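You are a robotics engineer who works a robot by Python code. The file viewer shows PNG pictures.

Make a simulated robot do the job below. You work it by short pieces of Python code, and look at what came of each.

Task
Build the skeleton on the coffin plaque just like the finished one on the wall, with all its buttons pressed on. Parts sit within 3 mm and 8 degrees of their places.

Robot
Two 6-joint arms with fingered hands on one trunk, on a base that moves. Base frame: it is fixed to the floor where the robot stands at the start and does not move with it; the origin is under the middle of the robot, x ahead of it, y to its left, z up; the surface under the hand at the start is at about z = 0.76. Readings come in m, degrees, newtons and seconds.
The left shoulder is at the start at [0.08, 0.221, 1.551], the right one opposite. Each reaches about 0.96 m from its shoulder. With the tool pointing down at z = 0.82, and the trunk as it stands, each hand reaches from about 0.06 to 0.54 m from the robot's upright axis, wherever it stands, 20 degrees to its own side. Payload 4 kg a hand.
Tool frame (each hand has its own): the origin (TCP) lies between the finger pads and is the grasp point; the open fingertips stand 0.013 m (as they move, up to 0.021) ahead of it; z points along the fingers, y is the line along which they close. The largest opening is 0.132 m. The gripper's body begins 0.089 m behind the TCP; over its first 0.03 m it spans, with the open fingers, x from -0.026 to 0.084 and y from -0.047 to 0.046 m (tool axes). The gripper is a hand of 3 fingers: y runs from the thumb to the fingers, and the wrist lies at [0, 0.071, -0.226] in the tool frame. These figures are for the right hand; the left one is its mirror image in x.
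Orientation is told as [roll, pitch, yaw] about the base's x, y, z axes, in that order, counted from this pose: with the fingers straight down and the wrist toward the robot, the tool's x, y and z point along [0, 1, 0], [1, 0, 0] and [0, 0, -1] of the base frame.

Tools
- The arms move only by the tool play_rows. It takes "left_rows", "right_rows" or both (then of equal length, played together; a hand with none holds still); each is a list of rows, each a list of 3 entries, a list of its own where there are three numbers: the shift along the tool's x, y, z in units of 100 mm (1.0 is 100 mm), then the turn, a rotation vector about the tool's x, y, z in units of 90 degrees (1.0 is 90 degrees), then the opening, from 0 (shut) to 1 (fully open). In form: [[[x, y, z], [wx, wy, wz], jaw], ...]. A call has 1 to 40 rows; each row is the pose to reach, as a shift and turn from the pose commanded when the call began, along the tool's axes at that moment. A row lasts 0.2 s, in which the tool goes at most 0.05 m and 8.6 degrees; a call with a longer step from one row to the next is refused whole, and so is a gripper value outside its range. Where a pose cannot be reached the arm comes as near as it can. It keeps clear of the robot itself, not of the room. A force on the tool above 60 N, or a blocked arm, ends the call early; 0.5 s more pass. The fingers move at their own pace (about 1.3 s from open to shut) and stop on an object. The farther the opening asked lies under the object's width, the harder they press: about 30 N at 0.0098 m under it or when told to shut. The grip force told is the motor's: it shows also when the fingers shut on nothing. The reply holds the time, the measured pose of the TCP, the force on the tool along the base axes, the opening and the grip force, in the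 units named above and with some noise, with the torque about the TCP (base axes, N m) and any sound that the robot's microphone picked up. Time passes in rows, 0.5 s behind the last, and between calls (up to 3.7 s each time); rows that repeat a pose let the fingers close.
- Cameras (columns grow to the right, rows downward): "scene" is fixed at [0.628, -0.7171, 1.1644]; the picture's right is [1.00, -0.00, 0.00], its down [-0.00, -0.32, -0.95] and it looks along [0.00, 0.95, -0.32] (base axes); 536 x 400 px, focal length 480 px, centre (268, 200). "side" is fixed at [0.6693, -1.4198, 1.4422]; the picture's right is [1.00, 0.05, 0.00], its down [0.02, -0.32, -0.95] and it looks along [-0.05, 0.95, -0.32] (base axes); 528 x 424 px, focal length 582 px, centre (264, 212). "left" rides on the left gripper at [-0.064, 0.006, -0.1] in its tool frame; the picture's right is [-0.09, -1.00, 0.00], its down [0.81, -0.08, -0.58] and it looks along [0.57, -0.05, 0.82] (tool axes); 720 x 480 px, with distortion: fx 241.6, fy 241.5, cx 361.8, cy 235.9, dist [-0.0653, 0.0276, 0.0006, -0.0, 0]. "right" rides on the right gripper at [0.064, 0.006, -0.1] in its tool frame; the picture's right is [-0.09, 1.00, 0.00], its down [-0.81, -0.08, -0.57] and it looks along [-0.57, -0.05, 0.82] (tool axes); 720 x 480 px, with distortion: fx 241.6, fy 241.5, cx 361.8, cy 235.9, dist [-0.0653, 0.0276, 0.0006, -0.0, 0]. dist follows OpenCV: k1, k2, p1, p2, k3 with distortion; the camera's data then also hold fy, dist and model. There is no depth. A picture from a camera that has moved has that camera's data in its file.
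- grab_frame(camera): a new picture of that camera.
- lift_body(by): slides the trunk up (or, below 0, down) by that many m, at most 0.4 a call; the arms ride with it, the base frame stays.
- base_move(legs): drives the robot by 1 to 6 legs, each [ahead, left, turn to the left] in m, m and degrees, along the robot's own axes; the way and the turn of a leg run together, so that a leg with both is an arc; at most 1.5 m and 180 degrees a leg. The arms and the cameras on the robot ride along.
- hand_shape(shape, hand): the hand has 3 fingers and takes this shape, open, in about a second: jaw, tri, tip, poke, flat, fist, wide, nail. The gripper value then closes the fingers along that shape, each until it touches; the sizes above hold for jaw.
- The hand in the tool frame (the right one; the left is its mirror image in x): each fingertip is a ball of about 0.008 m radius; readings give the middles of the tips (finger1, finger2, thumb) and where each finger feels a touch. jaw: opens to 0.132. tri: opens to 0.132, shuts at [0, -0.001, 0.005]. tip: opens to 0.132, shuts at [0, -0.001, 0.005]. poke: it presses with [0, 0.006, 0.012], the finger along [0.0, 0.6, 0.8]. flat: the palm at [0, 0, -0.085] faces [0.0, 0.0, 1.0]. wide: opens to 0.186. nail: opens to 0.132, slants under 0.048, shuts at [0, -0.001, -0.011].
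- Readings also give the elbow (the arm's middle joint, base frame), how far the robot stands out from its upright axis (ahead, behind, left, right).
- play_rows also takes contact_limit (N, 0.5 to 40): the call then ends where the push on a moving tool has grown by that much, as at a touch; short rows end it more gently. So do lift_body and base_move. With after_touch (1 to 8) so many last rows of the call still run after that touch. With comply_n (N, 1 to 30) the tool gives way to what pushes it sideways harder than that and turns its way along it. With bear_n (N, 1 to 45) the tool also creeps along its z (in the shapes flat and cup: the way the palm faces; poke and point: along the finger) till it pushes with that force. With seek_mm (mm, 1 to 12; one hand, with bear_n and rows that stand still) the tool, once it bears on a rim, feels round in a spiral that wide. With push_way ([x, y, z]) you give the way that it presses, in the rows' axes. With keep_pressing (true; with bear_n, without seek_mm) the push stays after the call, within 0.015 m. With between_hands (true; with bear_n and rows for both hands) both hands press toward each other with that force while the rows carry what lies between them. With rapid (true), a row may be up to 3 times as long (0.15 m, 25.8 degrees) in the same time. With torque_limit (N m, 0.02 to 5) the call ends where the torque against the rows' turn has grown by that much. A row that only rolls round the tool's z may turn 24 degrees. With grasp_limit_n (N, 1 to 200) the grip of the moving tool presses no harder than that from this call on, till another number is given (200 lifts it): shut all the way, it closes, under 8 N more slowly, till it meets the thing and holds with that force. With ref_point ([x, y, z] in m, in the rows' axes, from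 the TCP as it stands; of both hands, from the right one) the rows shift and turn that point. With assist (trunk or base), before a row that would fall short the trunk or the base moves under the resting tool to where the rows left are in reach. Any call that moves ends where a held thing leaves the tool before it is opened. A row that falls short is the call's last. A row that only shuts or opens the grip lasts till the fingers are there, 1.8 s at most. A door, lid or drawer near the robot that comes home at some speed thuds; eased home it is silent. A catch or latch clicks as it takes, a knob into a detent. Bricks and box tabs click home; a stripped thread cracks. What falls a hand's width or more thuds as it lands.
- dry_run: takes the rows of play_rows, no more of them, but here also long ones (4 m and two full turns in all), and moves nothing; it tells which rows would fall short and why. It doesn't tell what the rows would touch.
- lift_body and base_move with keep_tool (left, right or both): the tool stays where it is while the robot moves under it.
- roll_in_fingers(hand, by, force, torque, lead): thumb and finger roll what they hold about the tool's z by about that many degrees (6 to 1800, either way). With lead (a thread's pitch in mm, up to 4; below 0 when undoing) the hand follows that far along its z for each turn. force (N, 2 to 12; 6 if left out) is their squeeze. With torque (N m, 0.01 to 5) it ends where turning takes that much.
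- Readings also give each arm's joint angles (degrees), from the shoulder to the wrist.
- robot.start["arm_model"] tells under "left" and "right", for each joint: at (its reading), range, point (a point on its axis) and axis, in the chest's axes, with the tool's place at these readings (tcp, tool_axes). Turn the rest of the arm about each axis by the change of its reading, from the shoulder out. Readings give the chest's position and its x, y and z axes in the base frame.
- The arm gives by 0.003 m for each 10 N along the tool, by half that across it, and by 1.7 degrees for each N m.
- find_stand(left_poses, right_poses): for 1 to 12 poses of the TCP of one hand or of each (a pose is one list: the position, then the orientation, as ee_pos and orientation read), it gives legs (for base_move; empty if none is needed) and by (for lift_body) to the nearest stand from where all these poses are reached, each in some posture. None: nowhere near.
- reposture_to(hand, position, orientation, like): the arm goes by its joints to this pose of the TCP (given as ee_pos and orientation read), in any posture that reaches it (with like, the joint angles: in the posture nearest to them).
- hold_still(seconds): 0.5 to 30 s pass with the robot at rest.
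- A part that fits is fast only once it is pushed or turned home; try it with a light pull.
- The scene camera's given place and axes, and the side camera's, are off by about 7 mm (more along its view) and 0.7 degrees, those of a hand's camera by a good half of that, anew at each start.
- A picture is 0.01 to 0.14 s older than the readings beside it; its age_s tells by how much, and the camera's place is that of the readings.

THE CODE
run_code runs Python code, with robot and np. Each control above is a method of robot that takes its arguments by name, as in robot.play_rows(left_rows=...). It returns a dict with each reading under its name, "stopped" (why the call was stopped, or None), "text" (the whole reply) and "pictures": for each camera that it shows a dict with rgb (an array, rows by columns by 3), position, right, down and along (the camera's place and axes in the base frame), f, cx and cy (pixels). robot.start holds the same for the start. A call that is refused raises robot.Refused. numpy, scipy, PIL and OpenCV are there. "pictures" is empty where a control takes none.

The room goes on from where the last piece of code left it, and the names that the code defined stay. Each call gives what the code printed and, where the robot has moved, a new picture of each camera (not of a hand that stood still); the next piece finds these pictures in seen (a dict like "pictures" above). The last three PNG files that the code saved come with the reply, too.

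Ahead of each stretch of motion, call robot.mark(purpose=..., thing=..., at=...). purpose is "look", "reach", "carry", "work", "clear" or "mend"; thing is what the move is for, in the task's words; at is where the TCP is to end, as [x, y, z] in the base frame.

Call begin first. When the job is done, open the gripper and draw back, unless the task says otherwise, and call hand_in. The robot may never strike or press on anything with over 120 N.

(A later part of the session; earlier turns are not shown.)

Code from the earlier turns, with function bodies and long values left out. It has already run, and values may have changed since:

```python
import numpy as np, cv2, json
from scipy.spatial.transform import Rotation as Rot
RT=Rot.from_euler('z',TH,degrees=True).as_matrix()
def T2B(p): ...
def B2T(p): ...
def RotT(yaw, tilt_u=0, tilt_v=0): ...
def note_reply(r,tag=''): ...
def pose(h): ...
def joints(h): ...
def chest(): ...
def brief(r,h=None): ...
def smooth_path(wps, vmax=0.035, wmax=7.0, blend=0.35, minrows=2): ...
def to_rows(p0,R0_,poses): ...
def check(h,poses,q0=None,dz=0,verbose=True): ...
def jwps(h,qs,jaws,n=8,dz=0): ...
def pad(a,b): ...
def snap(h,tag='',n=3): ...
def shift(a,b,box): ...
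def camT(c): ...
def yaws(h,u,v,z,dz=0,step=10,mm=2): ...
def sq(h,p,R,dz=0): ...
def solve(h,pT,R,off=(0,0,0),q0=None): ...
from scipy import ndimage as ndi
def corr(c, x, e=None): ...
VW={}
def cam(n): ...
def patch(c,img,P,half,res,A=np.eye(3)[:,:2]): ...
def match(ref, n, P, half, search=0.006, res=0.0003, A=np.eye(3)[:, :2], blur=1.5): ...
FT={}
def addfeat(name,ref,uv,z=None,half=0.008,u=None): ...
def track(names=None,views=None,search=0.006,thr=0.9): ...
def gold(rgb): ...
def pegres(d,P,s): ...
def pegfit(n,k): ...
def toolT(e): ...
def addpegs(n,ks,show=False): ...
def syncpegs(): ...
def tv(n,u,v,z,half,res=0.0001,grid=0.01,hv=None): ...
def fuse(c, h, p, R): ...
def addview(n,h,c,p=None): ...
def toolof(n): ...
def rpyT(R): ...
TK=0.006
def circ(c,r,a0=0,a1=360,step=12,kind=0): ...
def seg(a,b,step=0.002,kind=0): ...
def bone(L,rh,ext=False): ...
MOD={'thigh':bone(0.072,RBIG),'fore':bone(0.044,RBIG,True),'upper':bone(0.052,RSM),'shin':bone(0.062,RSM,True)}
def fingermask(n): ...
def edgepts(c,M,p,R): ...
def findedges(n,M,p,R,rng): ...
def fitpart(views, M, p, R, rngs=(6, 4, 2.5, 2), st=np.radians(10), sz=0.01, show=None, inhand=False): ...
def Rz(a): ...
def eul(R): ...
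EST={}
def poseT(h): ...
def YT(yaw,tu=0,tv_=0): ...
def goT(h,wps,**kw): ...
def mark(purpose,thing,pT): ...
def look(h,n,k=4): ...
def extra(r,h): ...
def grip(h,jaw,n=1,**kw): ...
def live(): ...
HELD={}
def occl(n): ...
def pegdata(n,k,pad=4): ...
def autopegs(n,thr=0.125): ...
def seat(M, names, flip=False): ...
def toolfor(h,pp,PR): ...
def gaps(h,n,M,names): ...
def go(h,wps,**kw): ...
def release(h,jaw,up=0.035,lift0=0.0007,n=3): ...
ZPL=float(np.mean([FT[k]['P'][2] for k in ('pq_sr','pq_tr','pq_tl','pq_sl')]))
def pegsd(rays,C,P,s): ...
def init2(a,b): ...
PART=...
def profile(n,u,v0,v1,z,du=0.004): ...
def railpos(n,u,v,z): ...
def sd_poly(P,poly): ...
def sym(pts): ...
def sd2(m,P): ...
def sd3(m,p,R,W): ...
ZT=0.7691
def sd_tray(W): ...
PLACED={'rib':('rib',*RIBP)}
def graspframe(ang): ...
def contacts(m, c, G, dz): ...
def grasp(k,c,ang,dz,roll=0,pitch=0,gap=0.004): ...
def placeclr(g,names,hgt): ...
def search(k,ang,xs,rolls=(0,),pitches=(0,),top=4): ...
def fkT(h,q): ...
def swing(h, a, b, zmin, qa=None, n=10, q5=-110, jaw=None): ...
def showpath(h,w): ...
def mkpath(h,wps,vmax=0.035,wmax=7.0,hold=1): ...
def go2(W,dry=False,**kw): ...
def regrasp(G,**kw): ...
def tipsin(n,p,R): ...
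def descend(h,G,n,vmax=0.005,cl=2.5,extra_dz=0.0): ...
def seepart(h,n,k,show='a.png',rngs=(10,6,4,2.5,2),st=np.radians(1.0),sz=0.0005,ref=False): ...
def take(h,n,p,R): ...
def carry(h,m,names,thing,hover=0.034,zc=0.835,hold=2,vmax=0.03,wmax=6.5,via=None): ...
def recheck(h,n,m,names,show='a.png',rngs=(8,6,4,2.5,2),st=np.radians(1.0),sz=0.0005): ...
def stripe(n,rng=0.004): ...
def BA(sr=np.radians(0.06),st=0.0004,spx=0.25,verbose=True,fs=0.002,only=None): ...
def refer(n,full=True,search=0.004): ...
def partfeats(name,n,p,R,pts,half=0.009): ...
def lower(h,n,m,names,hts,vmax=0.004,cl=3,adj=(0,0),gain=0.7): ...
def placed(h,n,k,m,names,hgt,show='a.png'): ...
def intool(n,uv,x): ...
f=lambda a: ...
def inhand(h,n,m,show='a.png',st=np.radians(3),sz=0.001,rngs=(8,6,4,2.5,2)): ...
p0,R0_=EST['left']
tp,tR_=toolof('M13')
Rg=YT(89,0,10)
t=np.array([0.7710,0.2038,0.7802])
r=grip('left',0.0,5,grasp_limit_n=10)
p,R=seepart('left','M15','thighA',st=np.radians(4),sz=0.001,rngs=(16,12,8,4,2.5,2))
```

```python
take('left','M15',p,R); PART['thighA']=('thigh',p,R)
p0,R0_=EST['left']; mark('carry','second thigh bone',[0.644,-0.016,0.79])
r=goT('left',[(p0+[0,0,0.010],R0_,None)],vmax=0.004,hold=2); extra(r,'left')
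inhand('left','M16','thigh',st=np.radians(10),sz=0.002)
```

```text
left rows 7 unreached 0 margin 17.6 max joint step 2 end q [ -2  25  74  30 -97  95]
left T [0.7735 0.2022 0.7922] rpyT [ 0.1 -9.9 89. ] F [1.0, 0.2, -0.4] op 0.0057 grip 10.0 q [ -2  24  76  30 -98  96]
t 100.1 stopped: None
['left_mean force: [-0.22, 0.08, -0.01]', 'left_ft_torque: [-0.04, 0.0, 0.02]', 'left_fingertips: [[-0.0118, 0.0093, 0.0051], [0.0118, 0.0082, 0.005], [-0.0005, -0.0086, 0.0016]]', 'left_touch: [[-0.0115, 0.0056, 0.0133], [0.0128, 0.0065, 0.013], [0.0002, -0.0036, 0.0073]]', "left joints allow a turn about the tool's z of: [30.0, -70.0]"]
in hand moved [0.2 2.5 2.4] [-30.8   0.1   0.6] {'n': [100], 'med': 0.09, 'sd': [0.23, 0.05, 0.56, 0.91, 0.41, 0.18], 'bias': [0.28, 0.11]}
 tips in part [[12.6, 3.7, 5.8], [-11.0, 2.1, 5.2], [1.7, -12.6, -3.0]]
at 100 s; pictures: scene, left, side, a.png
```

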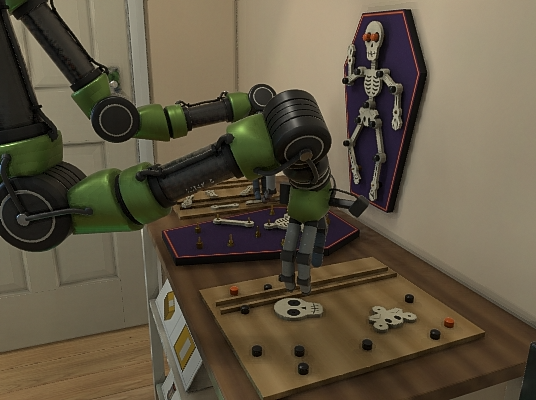

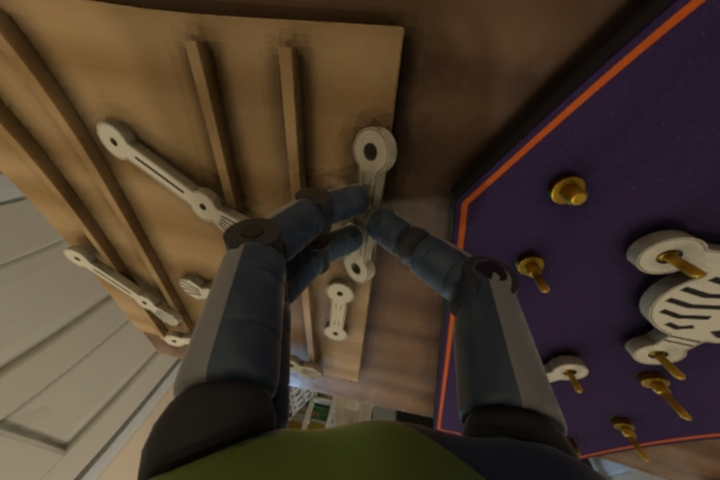

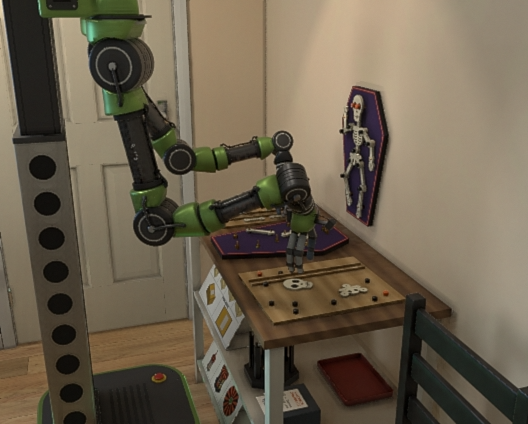

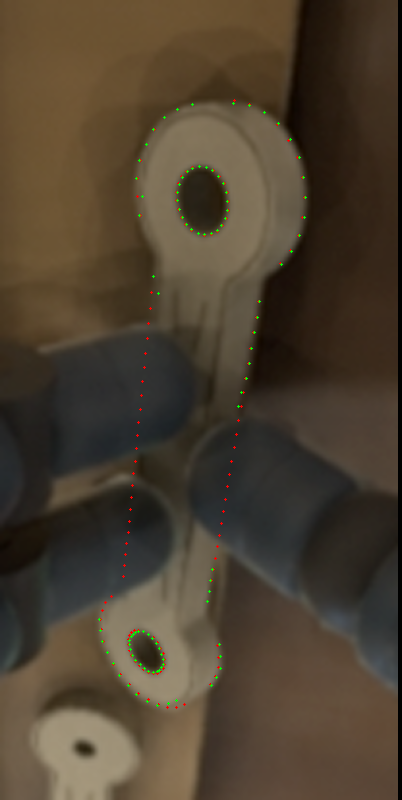

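```python
r=note_reply(robot.hold_still(seconds=0.5)); brief(r,'left'); extra(r,'left')
inhand('left','M17','thigh',st=np.radians(3),sz=0.001)
tp,tR_=EST['left']; print(tp+tR_@HELD['left'][0],eul(tR_@HELD['left'][1]))
for yaw in (60,75,90):
  for roll in (-31,-18):
    PR=Rz(yaw)@Rot.from_euler('x',roll,degrees=True).as_matrix(); hp,hR=toolfor('left',[0.808,0.269,0.787],PR); print(yaw,roll,np.round(hp,3),np.round(rpyT(hR)),sq('left',hp,RT@hR))
```

```text
left T [0.7735 0.2022 0.7922] rpyT [ 0.1 -9.9 89. ] F [-0.1, -0.1, 0.0] op 0.0056 grip 10.3 q [ -2  24  76  30 -98  96]
t 100.6 stopped: None
['left_mean force: [0.01, 0.11, -0.04]', 'left_ft_torque: [-0.01, -0.02, -0.01]', 'left_fingertips: [[-0.0118, 0.0093, 0.0051], [0.0118, 0.0082, 0.005], [-0.0005, -0.0086, 0.0016]]', 'left_touch: [[-0.0121, 0.0061, 0.0133], [0.0123, 0.0072, 0.0125], [-0.0001, -0.0031, 0.0068]]']
in hand moved [-0.   0.  -0.1] [ 0.1 -0.   0. ] {'n': [100], 'med': 0.09, 'sd': [0.19, 0.05, 0.47, 0.81, 0.3, 0.24], 'bias': [0.28, 0.08]}
 tips in part [[12.5, 3.7, 5.7], [-11.0, 2.2, 5.2], [1.6, -12.6, -3.1]]
[0.77222869 0.20705901 0.78504211] [-29.9  -0.9  -2.2]
60 -31 [0.812 0.268 0.794] [  1.  -9. 151.] [4, 27, 72, 18, -73, 146] m26
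60 -18 [0.813 0.267 0.793] [  1. -22. 151.] [1, 35, 57, 10, -77, 149] m23
75 -31 [0.812 0.269 0.794] [  1.  -9. 166.] [3, 26, 73, 10, -69, 162] m10
75 -18 [0.814 0.269 0.793] [  1. -22. 166.] [1, 36, 57, 6, -75, 164] m8
90 -31 [0.812 0.27  0.794] [   1.   -9. -179.] [2, 25, 74, 2, -68, 179] m-7
90 -18 [0.814 0.27  0.793] [   1.  -22. -179.] [2, 36, 57, 1, -74, 179] m-7
at 101 s; pictures: scene, side, a.png
```

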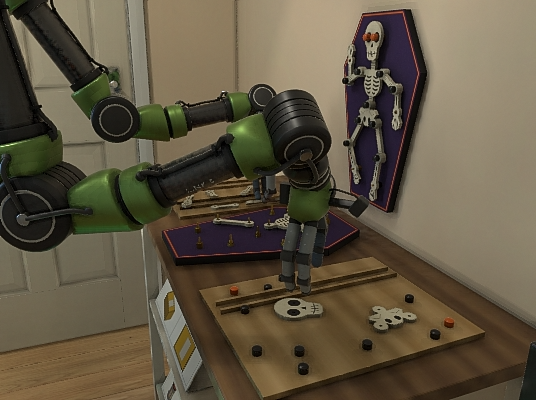

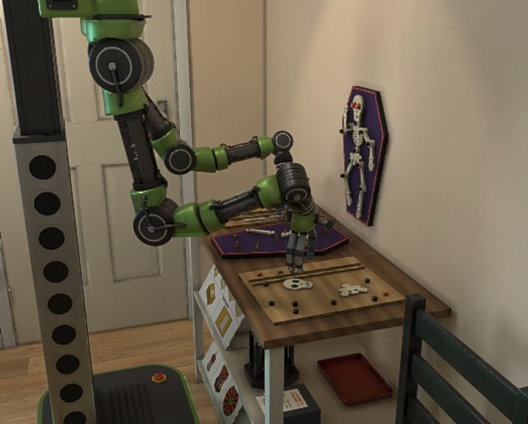

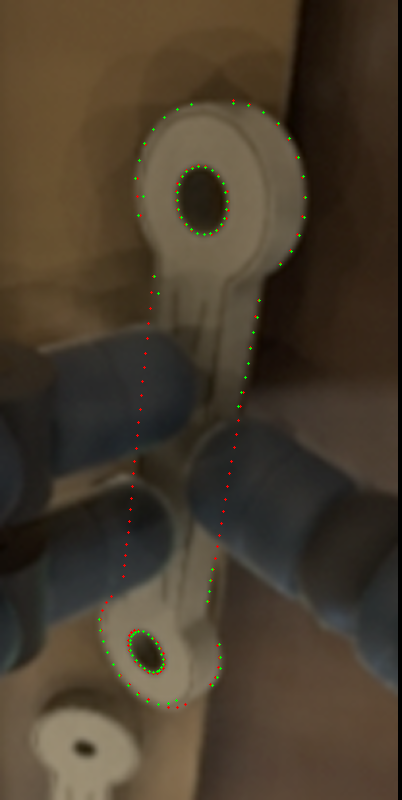

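```python
NM=['knR','hipR']; xy,PR=seat(MOD['thigh'],NM); print(xy,eul(PR))
for roll in (0,-10,-15):
  for z in (0.034,0.008):
    hp,hR=toolfor('left',np.r_[xy,ZPL+z+TK],PR@Rot.from_euler('x',roll,degrees=True).as_matrix()); print(roll,z,np.round(hp,3),np.round(rpyT(hR)),sq('left',hp,RT@hR),'wrist',np.round(hp+hR@[0,0.071,-0.226],2),'palm',np.round(hp+hR@[0,-0.047,-0.1],3))
print('right hand',poseT('right')[0],'wrist',poseT('right')[0]+poseT('right')[1]@[0,0.071,-0.226])
print('thumb joints',intool('M17',(418,240),-0.0085),intool('M17',(487,272),-0.0105))
```

```text
[ 0.64369321 -0.01634879] [ 0.  0. 20.]
0 0.034 [ 0.647 -0.023  0.822] [  0. -40. 111.] [-39, 31, 68, 0, -98, 150] m17 wrist [ 0.68 -0.11  1.04] palm [ 0.684 -0.116  0.868]
0 0.008 [ 0.647 -0.023  0.796] [  0. -40. 111.] [-39, 31, 63, 0, -94, 150] m21 wrist [ 0.68 -0.11  1.01] palm [ 0.684 -0.116  0.842]
-10 0.034 [ 0.647 -0.022  0.823] [  1. -30. 111.] [-37, 25, 79, 6, -95, 149] m20 wrist [ 0.67 -0.07  1.05] palm [ 0.68  -0.106  0.886]
-10 0.008 [ 0.647 -0.022  0.797] [  1. -30. 111.] [-37, 24, 75, 6, -91, 149] m23 wrist [ 0.67 -0.07  1.03] palm [ 0.68  -0.106  0.86 ]
-15 0.034 [ 0.647 -0.021  0.823] [  1. -25. 111.] [-36, 22, 84, 9, -93, 148] m22 wrist [ 0.66 -0.05  1.06] palm [ 0.678 -0.1    0.894]
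-15 0.008 [ 0.647 -0.021  0.797] [  1. -25. 111.] [-36, 22, 80, 9, -89, 148] m24 wrist [ 0.66 -0.05  1.03] palm [ 0.678 -0.1    0.868]
right hand [ 0.64839484 -0.29512177  0.8382    ] wrist [ 0.5986421  -0.34466327  1.06444612]
thumb joints [ -8.5 -19.9 -21.9] [-10.5 -40.7 -41.6]
at 101 s; pictures: none, as the robot has not moved
```

```python
del PART['thighA']
r=carry('left','thigh',NM,'second thigh bone',zc=0.84,vmax=0.022,wmax=5)
H=recheck('left','M18','thigh',NM)
```

```text
to [ 0.647  -0.0226  0.8216] [  0.2 -40.  111.3] [-39, 31, 68, 0, -98, 150] m17 [-39, 31, 63, 0, -93, 150] m22
left rows 18 unreached 0 margin 12.3 max joint step 5 end q [-39  31  68   0 -98 150]
left T [ 0.6463 -0.0225  0.8216] rpyT [  0.5 -40.  111.3] F [0.1, 0.2, 0.2] op 0.0047 grip 10.4 q [-39  30  68   0 -98 151]
t 104.3 stopped: None
['left_mean force: [0.18, -0.25, -0.08]', 'left_ft_torque: [-0.01, 0.02, -0.02]', 'left_fingertips: [[-0.0122, 0.0078, 0.0043], [0.0118, 0.0082, 0.005], [-0.0003, -0.0077, 0.0023]]', 'left_touch: [[-0.0103, 0.0052, 0.0127], [0.0131, 0.0065, 0.0133], [0.0002, -0.0033, 0.0069]]', "left joints allow a turn about the tool's z of: [50.0, -20.0]"]
  M18 5 pts rms 0.21 worst fB_e 0.4; 6 line pts rms 0.03 e [ 0.06 -0.01  0.05] [ 0.3 -0.2 -0. ]
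in hand moved [ 0.1 -0.8  0.3] [ 4.   0.1 -0.2] {'n': [104], 'med': 0.08, 'sd': [0.17, 0.05, 0.42, 0.86, 0.28, 0.2], 'bias': [0.28, 0.21]}
part [ 4.   0.2 19.9] hole bottoms minus pegs (mm): [[-1.3, 0.0, 32.6], [-1.2, -0.1, 32.4]]
at 104 s; pictures: scene, left, side, a.png
```

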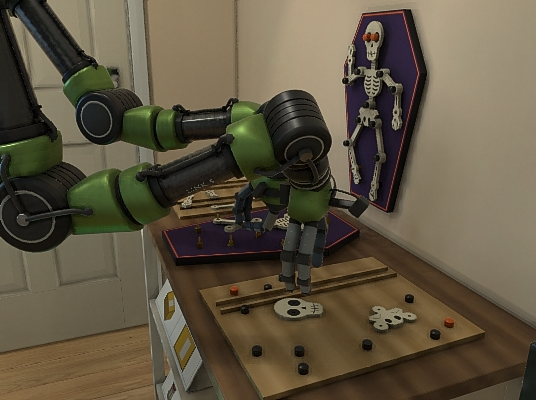

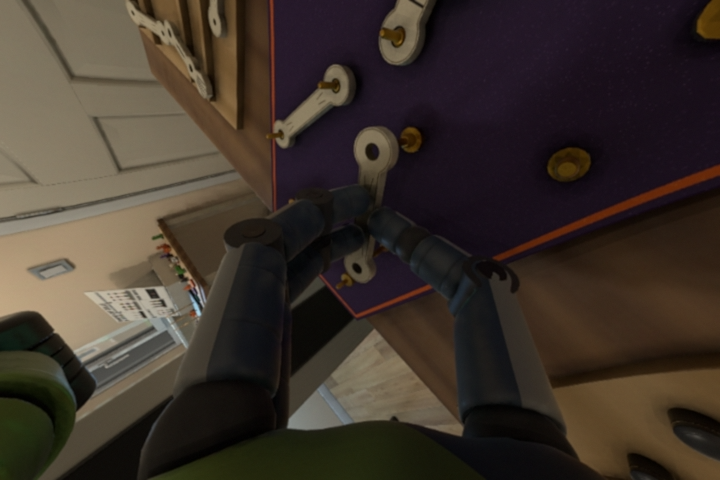

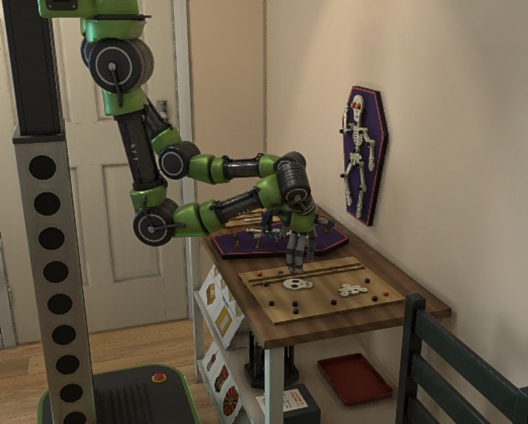

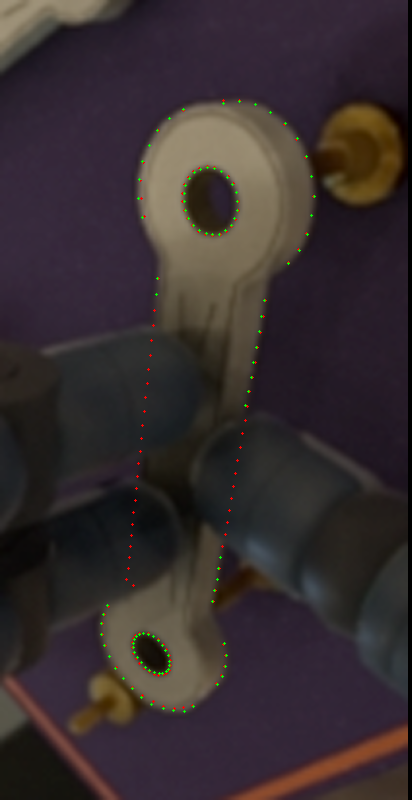

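```python
r=lower('left','M18','thigh',NM,[0.027,0.0135],cl=2.5)
H=recheck('left','M19','thigh',NM)
```

```text
left rows 10 unreached 0 margin 16.9 max joint step 1 end q [-38  28  70   2 -94 150]
left T [ 0.6473 -0.0214  0.8016] rpyT [  0.6 -36.3 111. ] F [-0.3, 0.0, 0.6] op 0.005 grip 10.0 q [-38  28  70   2 -94 150]
t 106.6 stopped: None
['left_ft_torque: [-0.02, 0.0, -0.03]', 'left_fingertips: [[-0.0122, 0.0078, 0.0043], [0.012, 0.0087, 0.0034], [-0.0001, -0.0084, 0.0031]]', 'left_touch: [[-0.0097, 0.0055, 0.0138], [0.014, 0.0069, 0.0132], [0.0001, -0.0033, 0.0064]]', "left joints allow a turn about the tool's z of: [60.0, -20.0]"]
  M19 3 pts rms 0.18 worst anR 0.3; 8 line pts rms 0.07 e [-0.02 -0.02 -0.03] [-0.2  0.1 -0.3]
in hand moved [ 0.2 -0.1  0.5] [0.9 0.2 0.1] {'n': [103], 'med': 0.11, 'sd': [0.21, 0.05, 0.53, 0.9, 0.35, 0.23], 'bias': [0.07, 0.25]}
part [ 1.3  0.5 20. ] hole bottoms minus pegs (mm): [[-1.0, 0.4, 12.7], [-0.9, 0.5, 12.1]]
at 107 s; pictures: scene, left, side, a.png
```

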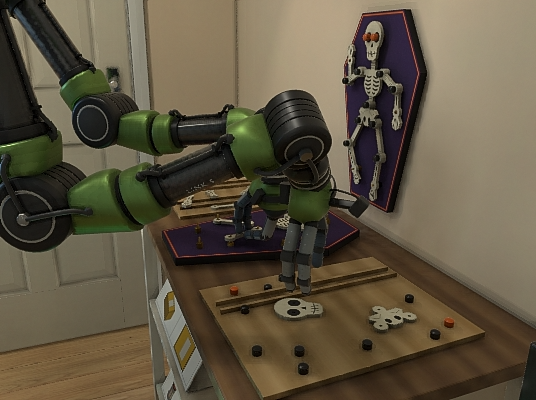

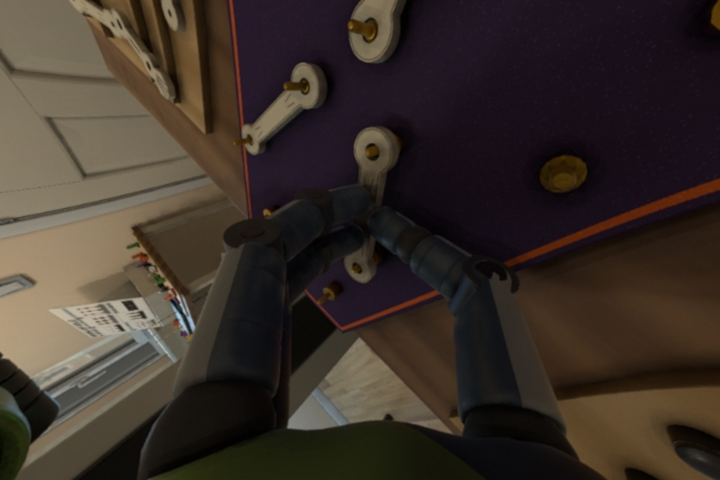

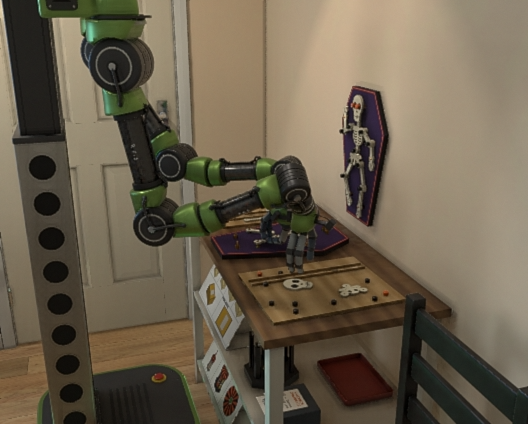

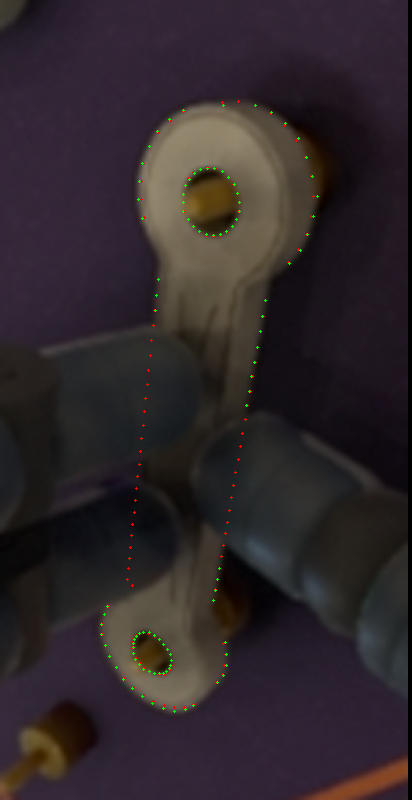

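```python
r=lower('left','M19','thigh',NM,[0.011,0.0075],vmax=0.002,cl=2.5,gain=0.9)
H=recheck('left','M20','thigh',NM)
```

```text
left rows 6 unreached 0 margin 20.9 max joint step 1 end q [-38  27  70   3 -93 149]
left T [ 0.6479 -0.0228  0.7972] rpyT [ -0.2 -35.  111.6] F [-0.1, 1.2, 0.1] op 0.0051 grip 10.6 q [-38  27  71   2 -93 150]
t 107.9 stopped: None
['left_ft_torque: [0.01, 0.0, 0.0]', 'left_fingertips: [[-0.0122, 0.0078, 0.0043], [0.012, 0.0087, 0.0034], [-0.0001, -0.0084, 0.0031]]', 'left_touch: [[-0.0098, 0.006, 0.0129], [0.0137, 0.0079, 0.0126], [-0.0001, -0.0027, 0.0068]]', "left joints allow a turn about the tool's z of: [70.0, -20.0]"]
  M20 3 pts rms 0.16 worst anR 0.3; 8 line pts rms 0.07 e [-0.06  0.01 -0.03] [-0.2  0.2 -0.3]
in hand moved [0. 0. 0.] [ 0.2 -0.2 -0.1] {'n': [96], 'med': 0.11, 'sd': [0.15, 0.05, 0.37, 0.71, 0.27, 0.18], 'bias': [0.08, 0.25]}
part [ 0.2 -0.4 19.9] hole bottoms minus pegs (mm): [[0.1, -0.2, 7.7], [0.2, -0.3, 8.2]]
at 108 s; pictures: scene, left, side, a.png
```

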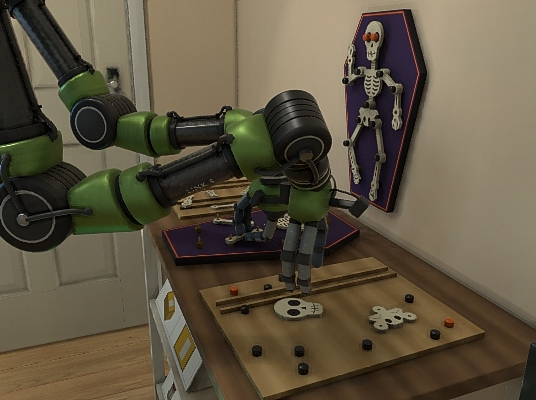

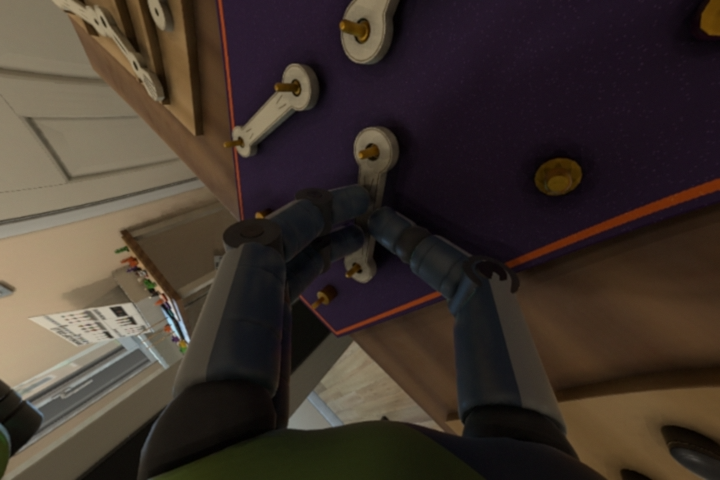

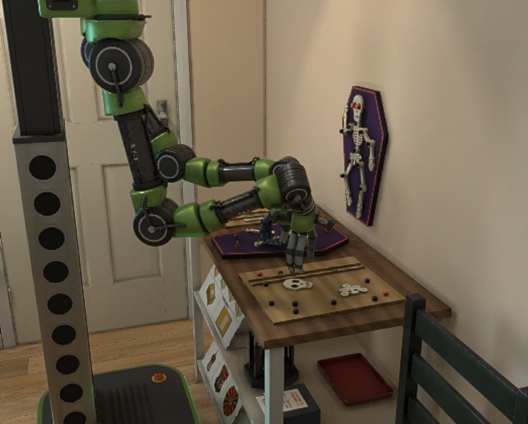

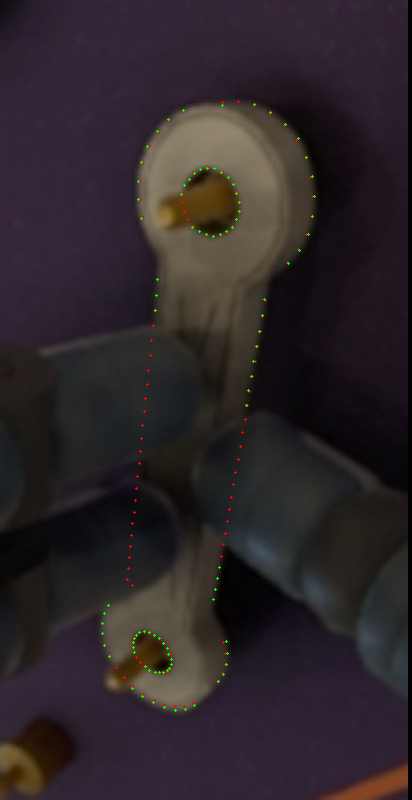

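```python
mark('clear','second thigh bone',EST['left'][0]+[0,0,0.04])
r=release('left',0.125,0.04,lift0=0.003)
placed('left','M21','thighR','thigh',NM,0.005)
PLACED['thighR']=('thigh',np.r_[PLACED['thighR'][1][:2],ZPL+0.011],Rz(eul(PLACED['thighR'][2])[2]))
_grasp=grasp
def grasp(k,c,ang,dz,roll=0,pitch=0,gap=0.004):
    g=_grasp(k,c,ang,dz,roll,pitch,gap)
    if g is None: return None
    m,p,R=PART[k]; Gm=g['Rh'].T
    for i,(dy,dzz) in enumerate(((0.001,0.0078),(0.001,0.0078),(-0.0025,0.0092))):
        Q=np.array([g['tips'][i]+dy*Gm[:,1]+dzz*Gm[:,2]+s*Gm[:,0] for s in(-0.003,0.003)]); g['clr'][i]=min(g['clr'][i],sd_tray(p+Q@R.T).min()-0.001)
    g['gap']=gap; return g
def search(k,angs,xs,rolls=(0,),pitches=(0,),top=4,cmin=0.0003):
    out=[]
    for ang in angs:
     for x in xs:
      for ro in rolls:
        for pi in pitches:
          for dz in np.arange(0.0,0.0031,0.0005):
            g=grasp(k,(x*1e-3,0),ang,dz,ro,pi)
            if g is None: break
            if g['clr'].min()>cmin:
                out.append((max(np.abs(g['hz']).max()*1e3,0.5)+0.01*abs(x)+0.05*(abs(ro)+abs(pi))+0.3*abs(g['y'][0]-g['y'][1])*1e3+0.01*abs(abs(ang)-90)-0.2*min(2,g['clr'].min()*1e3),g)); break
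    out.sort(key=lambda a:a[0])
    for s,g in out[:top]: print(k,'ang',g['ang'],'x %.0f dz %.1f roll %d pitch %d'%(g['c'][0]*1e3,g['dz']*1e3,g['roll'],g['pitch']),'hz',np.round(g['hz']*1e3,1),'clr',np.round(g['clr']*1e3,1),'y',np.round(g['y']*1e3,1),'rpy',np.round(rpyT(g['R'])))
    return out[0][1] if out else None
search('foreB',(-110,-100,-90,-80,-70),(-24,-22,-20,-3,0,3,6,20,22,24),rolls=(-5,0,5),top=7)
search('foreA',(60,70,80,90,100),(-24,-22,-20,0,3,6,9,20,22,24),rolls=(-5,0,5),top=7)
```

```text
left T [ 0.6469 -0.0244  0.8371] rpyT [ -0.2 -35.  111.6] F [-0.8, -0.5, -0.3] op 0.017 grip 0.0 q [-39  28  76   2 -99 150]
t 109.8 stopped: None
['left_ft_torque: [0.02, 0.03, -0.01]', 'left_fingertips: [[-0.0117, 0.0163, 0.0058], [0.0117, 0.0157, 0.0049], [0.0006, -0.0176, 0.0036]]', "left joints allow a turn about the tool's z of: [40.0, -20.0]"]
  M21 4 pts rms 0.14 worst fB_e 0.2; 7 line pts rms 0.03 e [0.04 0.01 0.01] [ 0.1 -0.6 -0.4]
thighR [ 2.7 -0.4 19.5] {'n': [103], 'med': 0.08, 'sd': [0.45, 0.3, 1.03, 1.41, 0.73, 0.35], 'bias': [-0.07, -0.02]} 
 holes minus pegs [[0.1, 0.5, 5.4], [0.4, -0.0, 5.9]]
foreB ang -90 x -22 dz 0.0 roll 0 pitch 0 hz [0. 0. 0.] clr [1.4 1.9 0.7] y [ 15.4  14.6 -15.4] rpy [  1.   2. 159.]
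foreB ang -90 x -24 dz 0.0 roll 0 pitch 0 hz [0. 0. 0.] clr [2.  1.8 1.7] y [ 15.7  11.9 -15.7] rpy [  1.   2. 159.]
foreB ang -80 x -24 dz 0.0 roll 0 pitch 0 hz [0. 0. 0.] clr [0.9 1.7 1.6] y [ 16.4  11.4 -16.4] rpy [  1.   2. 169.]
foreB ang -90 x -22 dz 0.0 roll 5 pitch 0 hz [-1.2 -1.1  1.5] clr [0.5 0.3 1.8] y [ 15.4  14.6 -15.4] rpy [  1.   7. 159.]
foreB ang -90 x -20 dz 2.0 roll 0 pitch 0 hz [2. 2. 2.] clr [0.7 3.9 0.5] y [ 14.9  15.7 -15.7] rpy [  1.   2. 159.]
foreB ang -90 x 3 dz 2.0 roll 0 pitch 0 hz [2. 2. 2.] clr [0.3 1.5 1.3] y [ 14.7  12.1 -14.7] rpy [  1.   2. 159.]
foreB ang -90 x -22 dz 1.0 roll -5 pitch 0 hz [ 2.2  2.1 -0.5] clr [2.3 4.2 0.4] y [ 15.4  14.6 -15.4] rpy [  1.  -3. 159.]
foreA ang 80 x -24 dz 0.5 roll 0 pitch 0 hz [0.5 0.5 0.5] clr [1.2 0.7 0.6] y [ 11.4  16.4 -16.4] rpy [  5.   6. 167.]
foreA ang 100 x 6 dz 3.0 roll 0 pitch 0 hz [3. 3. 3.] clr [2.1 0.4 3. ] y [ 14.7  13.1 -14.7] rpy [   7.    4. -173.]
foreA ang 80 x -22 dz 2.5 roll 0 pitch 0 hz [2.5 2.5 2.5] clr [0.4 2.5 0.4] y [ 13.4  16.6 -16.6] rpy [  5.   6. 167.]
foreA ang 90 x 3 dz 3.0 roll 0 pitch 0 hz [3. 3. 3.] clr [2.3 0.5 3.7] y [ 12.1  14.7 -14.7] rpy [  6.   5. 177.]
foreA ang 90 x 3 dz 1.5 roll -5 pitch 0 hz [2.7 2.9 0.3] clr [2.1 0.8 0.8] y [ 12.1  14.7 -14.7] rpy [  6.   0. 176.]
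foreA ang 90 x 0 dz 2.5 roll -5 pitch 0 hz [3.7 3.7 1.3] clr [0.5 2.1 2.1] y [ 13.8  13.8 -13.8] rpy [  6.   0. 176.]
foreA ang 100 x 6 dz 2.0 roll -5 pitch 0 hz [3.4 3.2 0.8] clr [2.5 1.1 0.5] y [ 14.7  13.1 -14.7] rpy [   7.   -1. -174.]
at 110 s; pictures: scene, left, side, a.png
```

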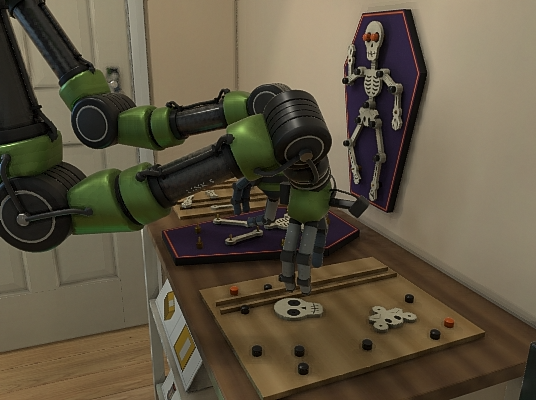

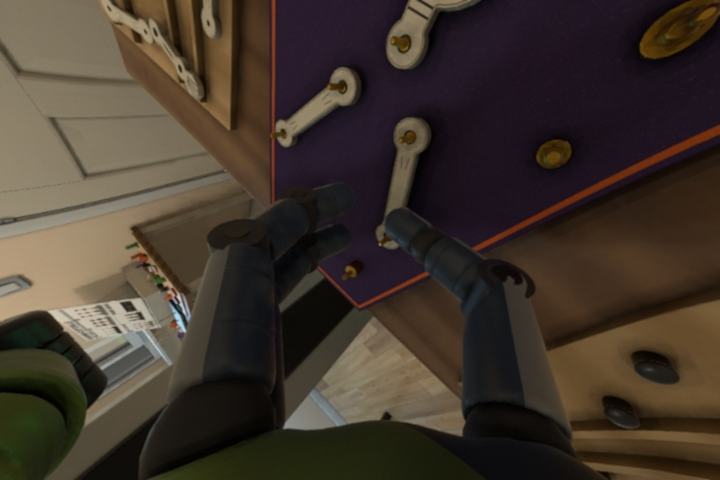

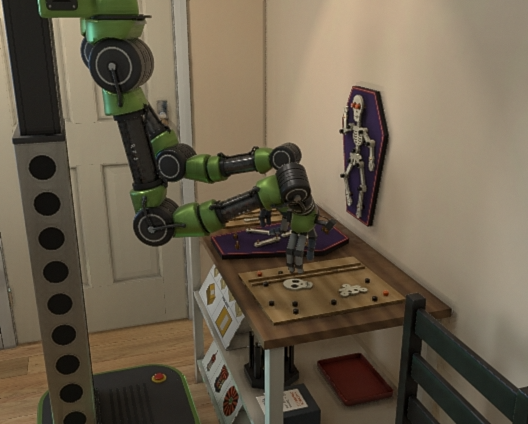

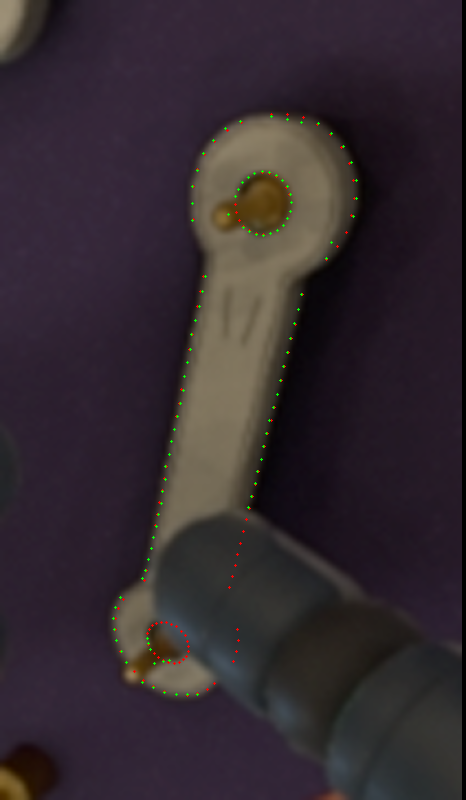

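```python
def approach(h,G,thing,zc=0.845,up=0.026,vmax=0.035,wmax=7,extra_open=0.001):
    p0,R0_=EST[h]; t=G['tcp']-up*G['R'][:,2]; j=(G['open']+extra_open)/0.132; mark('reach',thing,G['tcp'])
    d=t-p0; d[2]=0; mid=Rot.from_matrix([R0_,G['R']]).mean([0.1,0.9]).as_matrix()
    r=goT(h,[(np.r_[(p0+0.88*d)[:2],max(zc,t[2]+0.02)],mid,j),(t,G['R'],j)],vmax=vmax,wmax=wmax,hold=2); extra(r,h); return r
def killfeats(prefix):
    for k in FT:
        if k.startswith(prefix): FT[k]['dead']=True
m,p,R=PART['foreB']; PART['foreB']=(m,np.r_[p[:2],0.7832],Rz(eul(R)[2]))
G=grasp('foreB',(-0.0225,0),-90,0.0005); print(G['clr'],G['open'],placeclr(G,['elR','wrR'],0.007)[0],rpyT(placeclr(G,['elR','wrR'],0.007)[1]))
killfeats('fB_')
r=approach('left',G,'forearm with hand')
p,R=seepart('left','M22','foreB',st=np.radians(0.3),sz=0.0003,ref=True)
```

```text
[0.00208073 0.0028     0.00102904] 0.02279999999999658 [0.0027 0.0027 0.0027] [ 0.          0.         94.82802808]
left rows 14 unreached 0 margin 15.8 max joint step 8 end q [ 16  -9 119  23 -77 145]
left T [0.609  0.3067 0.8092] rpyT [5.000e-01 1.000e-01 1.594e+02] F [-0.2, 0.1, -0.9] op 0.0234 grip 0.1 q [ 15  -9 119  23 -77 146]
t 113.1 stopped: None
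['left_mean force: [-0.27, 0.1, 0.09]', 'left_ft_torque: [-0.01, 0.0, -0.01]', 'left_fingertips: [[-0.0127, 0.019, 0.0055], [0.0121, 0.019, 0.0051], [0.0002, -0.0209, 0.0043]]', "left joints allow a turn about the tool's z of: [60.0, -20.0]"]
  M22 6 pts rms 2.06 worst pq_bl 5.0; 7 line pts rms 0.09 e [0.  0.  0.1] [-0.2 -0.4 -0.6]
foreB moved [-0.  -0.4 -0.1] [ 0.1  0.3 -0.1] {'n': [97], 'med': 0.1, 'sd': [0.07, 0.21, 0.33, 0.35, 0.28, 0.11], 'bias': [0.2, -0.06]} 
 tips in part [[-34.4, -17.0, 20.6], [-9.6, -16.8, 21.3], [-21.8, 23.0, 22.0]]
at 113 s; pictures: scene, left, side, a.png
```

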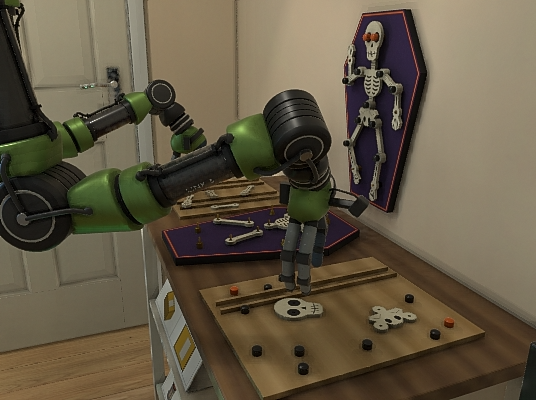

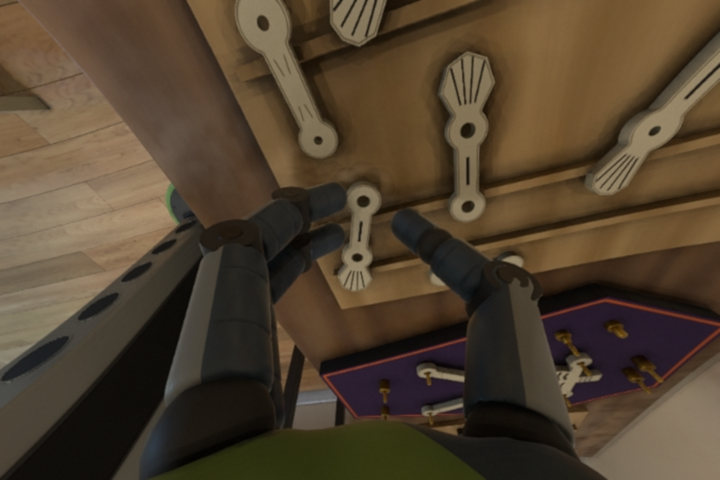

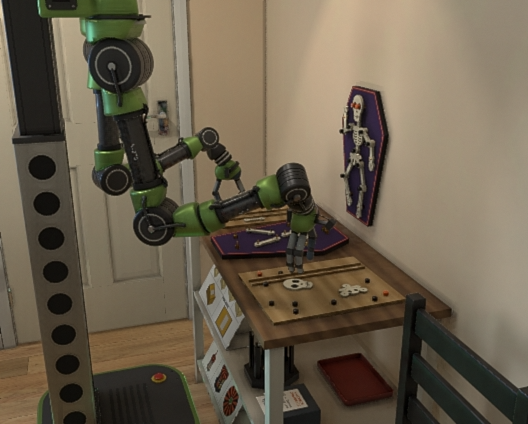

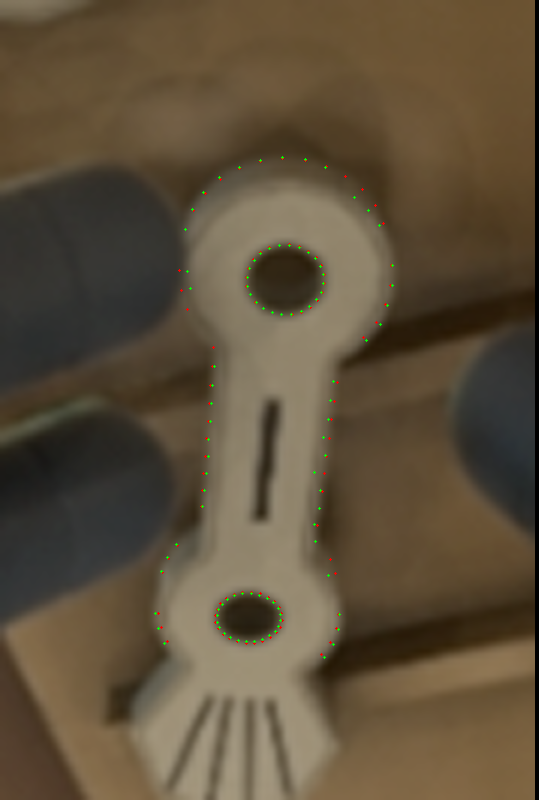

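```python
FT['pq_bl']['obs']={}; FT['pq_bl']['dead']=True
def pickup(h,G,n0,n1,n2,force=12,tol=(2.5,3.0,2.2),st=np.radians(1.0)):
    k=G['k']; r=descend(h,G,n0); p,R=seepart(h,n1,k,st=st*0.5,sz=0.0004); PART[k]=(G['m'],p,R)
    t=tipsin(n1,p,R); pl=G['tips'][:,-1]*1e3; d=0.5*(t[:2].mean(0)+t[2])-0.5*(pl[:2].mean(0)+pl[2]); d=G['Rh']@d
    print('tips off plan (tool axes)',np.round(d,1),'heights over mid',np.round(t[:,2]+3,1))
    if np.any(np.abs(d)>tol) or (t[:,2]+3).max()>3.0: print('NOT closing'); return False
    r=grip(h,0.0,5,grasp_limit_n=force); p,R=seepart(h,n2,k,st=np.radians(3),sz=0.001); take(h,n2,p,R); PART[k]=(G['m'],p,R); return True
PART['foreB']=('fore',p,R); G=regrasp(G)
ok=pickup('left',G,'M22','M23','M24')
```

```text
left rows 8 unreached 0 margin 26.9 max joint step 1 end q [ 15 -10 115  23 -72 143]
left T [0.6077 0.31   0.7857] rpyT [0.000e+00 1.000e-01 1.591e+02] F [0.5, -0.7, -0.1] op 0.0234 grip 0.0 q [ 16 -10 116  24 -73 143]
t 114.9 stopped: None
['left_ft_torque: [-0.02, -0.01, 0.03]', 'left_fingertips: [[-0.0127, 0.019, 0.0055], [0.0121, 0.019, 0.0051], [0.0002, -0.0209, 0.0043]]', "left joints allow a turn about the tool's z of: [70.0, -20.0]"]
foreB moved [ 0.6 -0.1  0.7] [-0.   0.2  0.2] {'n': [99], 'med': 0.09, 'sd': [0.13, 0.46, 0.61, 0.47, 0.39, 0.11], 'bias': [0.18, -0.02]} 
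 tips in part [[-36.9, -19.0, -3.4], [-12.1, -19.1, -2.8], [-23.9, 20.9, -2.1]]
tips off plan (tool axes) [-1.7  1.1  0.1] heights over mid [-0.4  0.2  0.9]
left T [0.6078 0.3101 0.7859] rpyT [0.000e+00 1.000e-01 1.591e+02] F [-0.6, -0.1, -0.2] op 0.0112 grip 8.4 q [ 16 -10 116  24 -73 143]
t 116.3 stopped: None
['left_mean force: [-0.03, -0.13, -0.13]', 'left_ft_torque: [-0.01, 0.05, -0.01]', 'left_fingertips: [[-0.0123, 0.0079, 0.0037], [0.0128, 0.0175, 0.0063], [-0.0001, -0.0137, 0.0026]]', 'left_touch: [[-0.0065, 0.0064, 0.0045], [0.0095, 0.0107, 0.0054], [0.0002, -0.0072, 0.0033]]', "left joints allow a turn about the tool's z of: [70.0, -20.0]"]
foreB moved [-3.5  0.6  1.5] [ 4.6  0.3 -3.1] {'n': [84], 'med': 0.09, 'sd': [0.3, 0.99, 1.29, 1.36, 0.81, 0.12], 'bias': [0.22, -0.25]} 
 tips in part [[-36.8, -6.6, -2.6], [-11.2, -15.1, -4.2], [-25.7, 15.6, -3.2]]
at 116 s; pictures: scene, left, side, a.png
```

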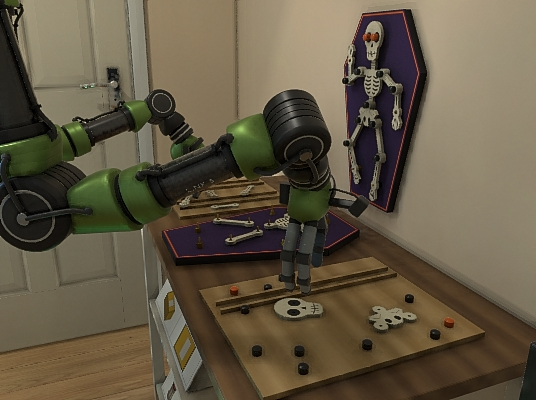

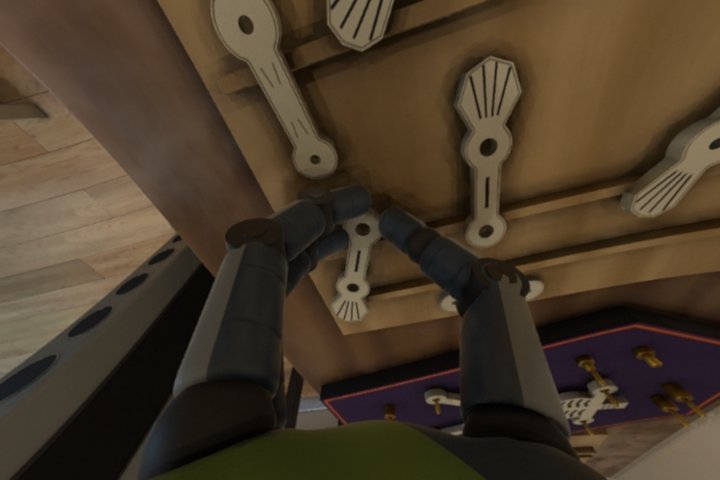

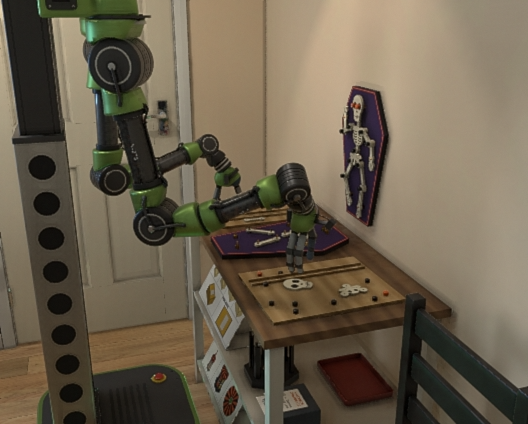

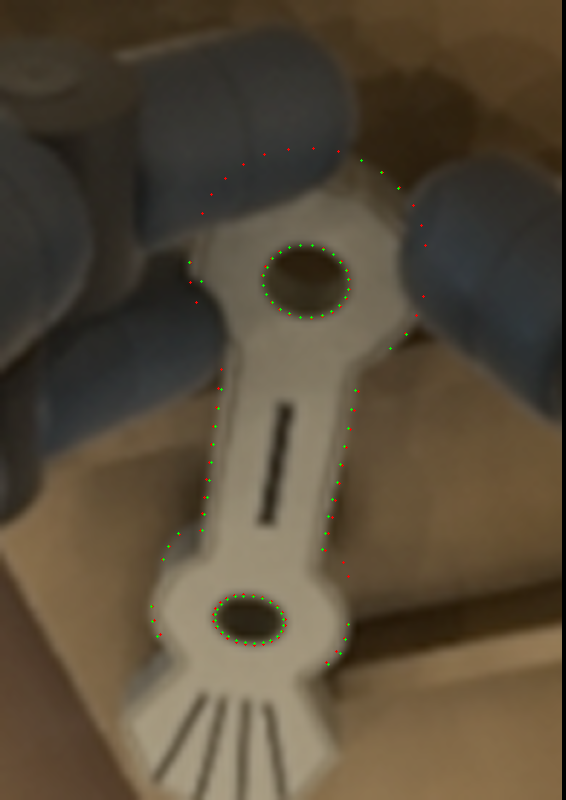

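```python
del PART['foreB']; NM=['elR','wrR']
r=carry('left','fore',NM,'forearm with hand',zc=0.838)
H=recheck('left','M25','fore',NM,st=np.radians(2),sz=0.0007)
print(np.round([HELD['left'][1].T@(t-HELD['left'][0])*1e3 for t in VW['M25']['tips']],1))
```

```text
to [ 0.7564 -0.0656  0.8184] [ 0.5 -4.7 97.7] [-27, 32, 66, 29, -78, 124] m37 [-27, 33, 61, 30, -74, 122] m41
left rows 20 unreached 0 margin 26.1 max joint step 7 end q [-27  32  66  29 -78 124]
left T [ 0.7553 -0.0678  0.8169] rpyT [ 0.3 -4.8 97.9] F [-0.1, -0.2, -0.5] op 0.012 grip 8.1 q [-28  32  68  29 -78 125]
t 120.6 stopped: None
['left_mean force: [-0.03, 0.28, -0.6]', 'left_ft_torque: [-0.01, -0.01, 0.0]', 'left_fingertips: [[-0.0123, 0.0079, 0.0037], [0.012, 0.0165, 0.0054], [0.0006, -0.0157, 0.0043]]', 'left_touch: [[-0.0052, 0.006, 0.0035], [0.0096, 0.0105, 0.0059], [0.0008, -0.0069, 0.0041]]', "left joints allow a turn about the tool's z of: [70.0, -40.0]"]
  M25 6 pts rms 0.16 worst tr_c 0.3; 14 line pts rms 0.08 e [-0.03  0.02  0.02] [-0.1  0.8  0.3]
in hand moved [-0.2 -1.1  0.1] [-1.4  1.   1.2] {'n': [83], 'med': 0.1, 'sd': [0.47, 0.05, 0.59, 1.24, 0.38, 0.1], 'bias': [0.3, -0.06]}
part [  -1.7    1.3 -173.9] hole bottoms minus pegs (mm): [[-1.5, -1.9, 32.6], [-1.4, -2.9, 31.6]]
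[[-36.7  -6.7  -3.3]
 [-12.1 -14.7  -3.8]
 [-24.4  17.1  -4.9]]
at 121 s; pictures: scene, left, side, a.png
```

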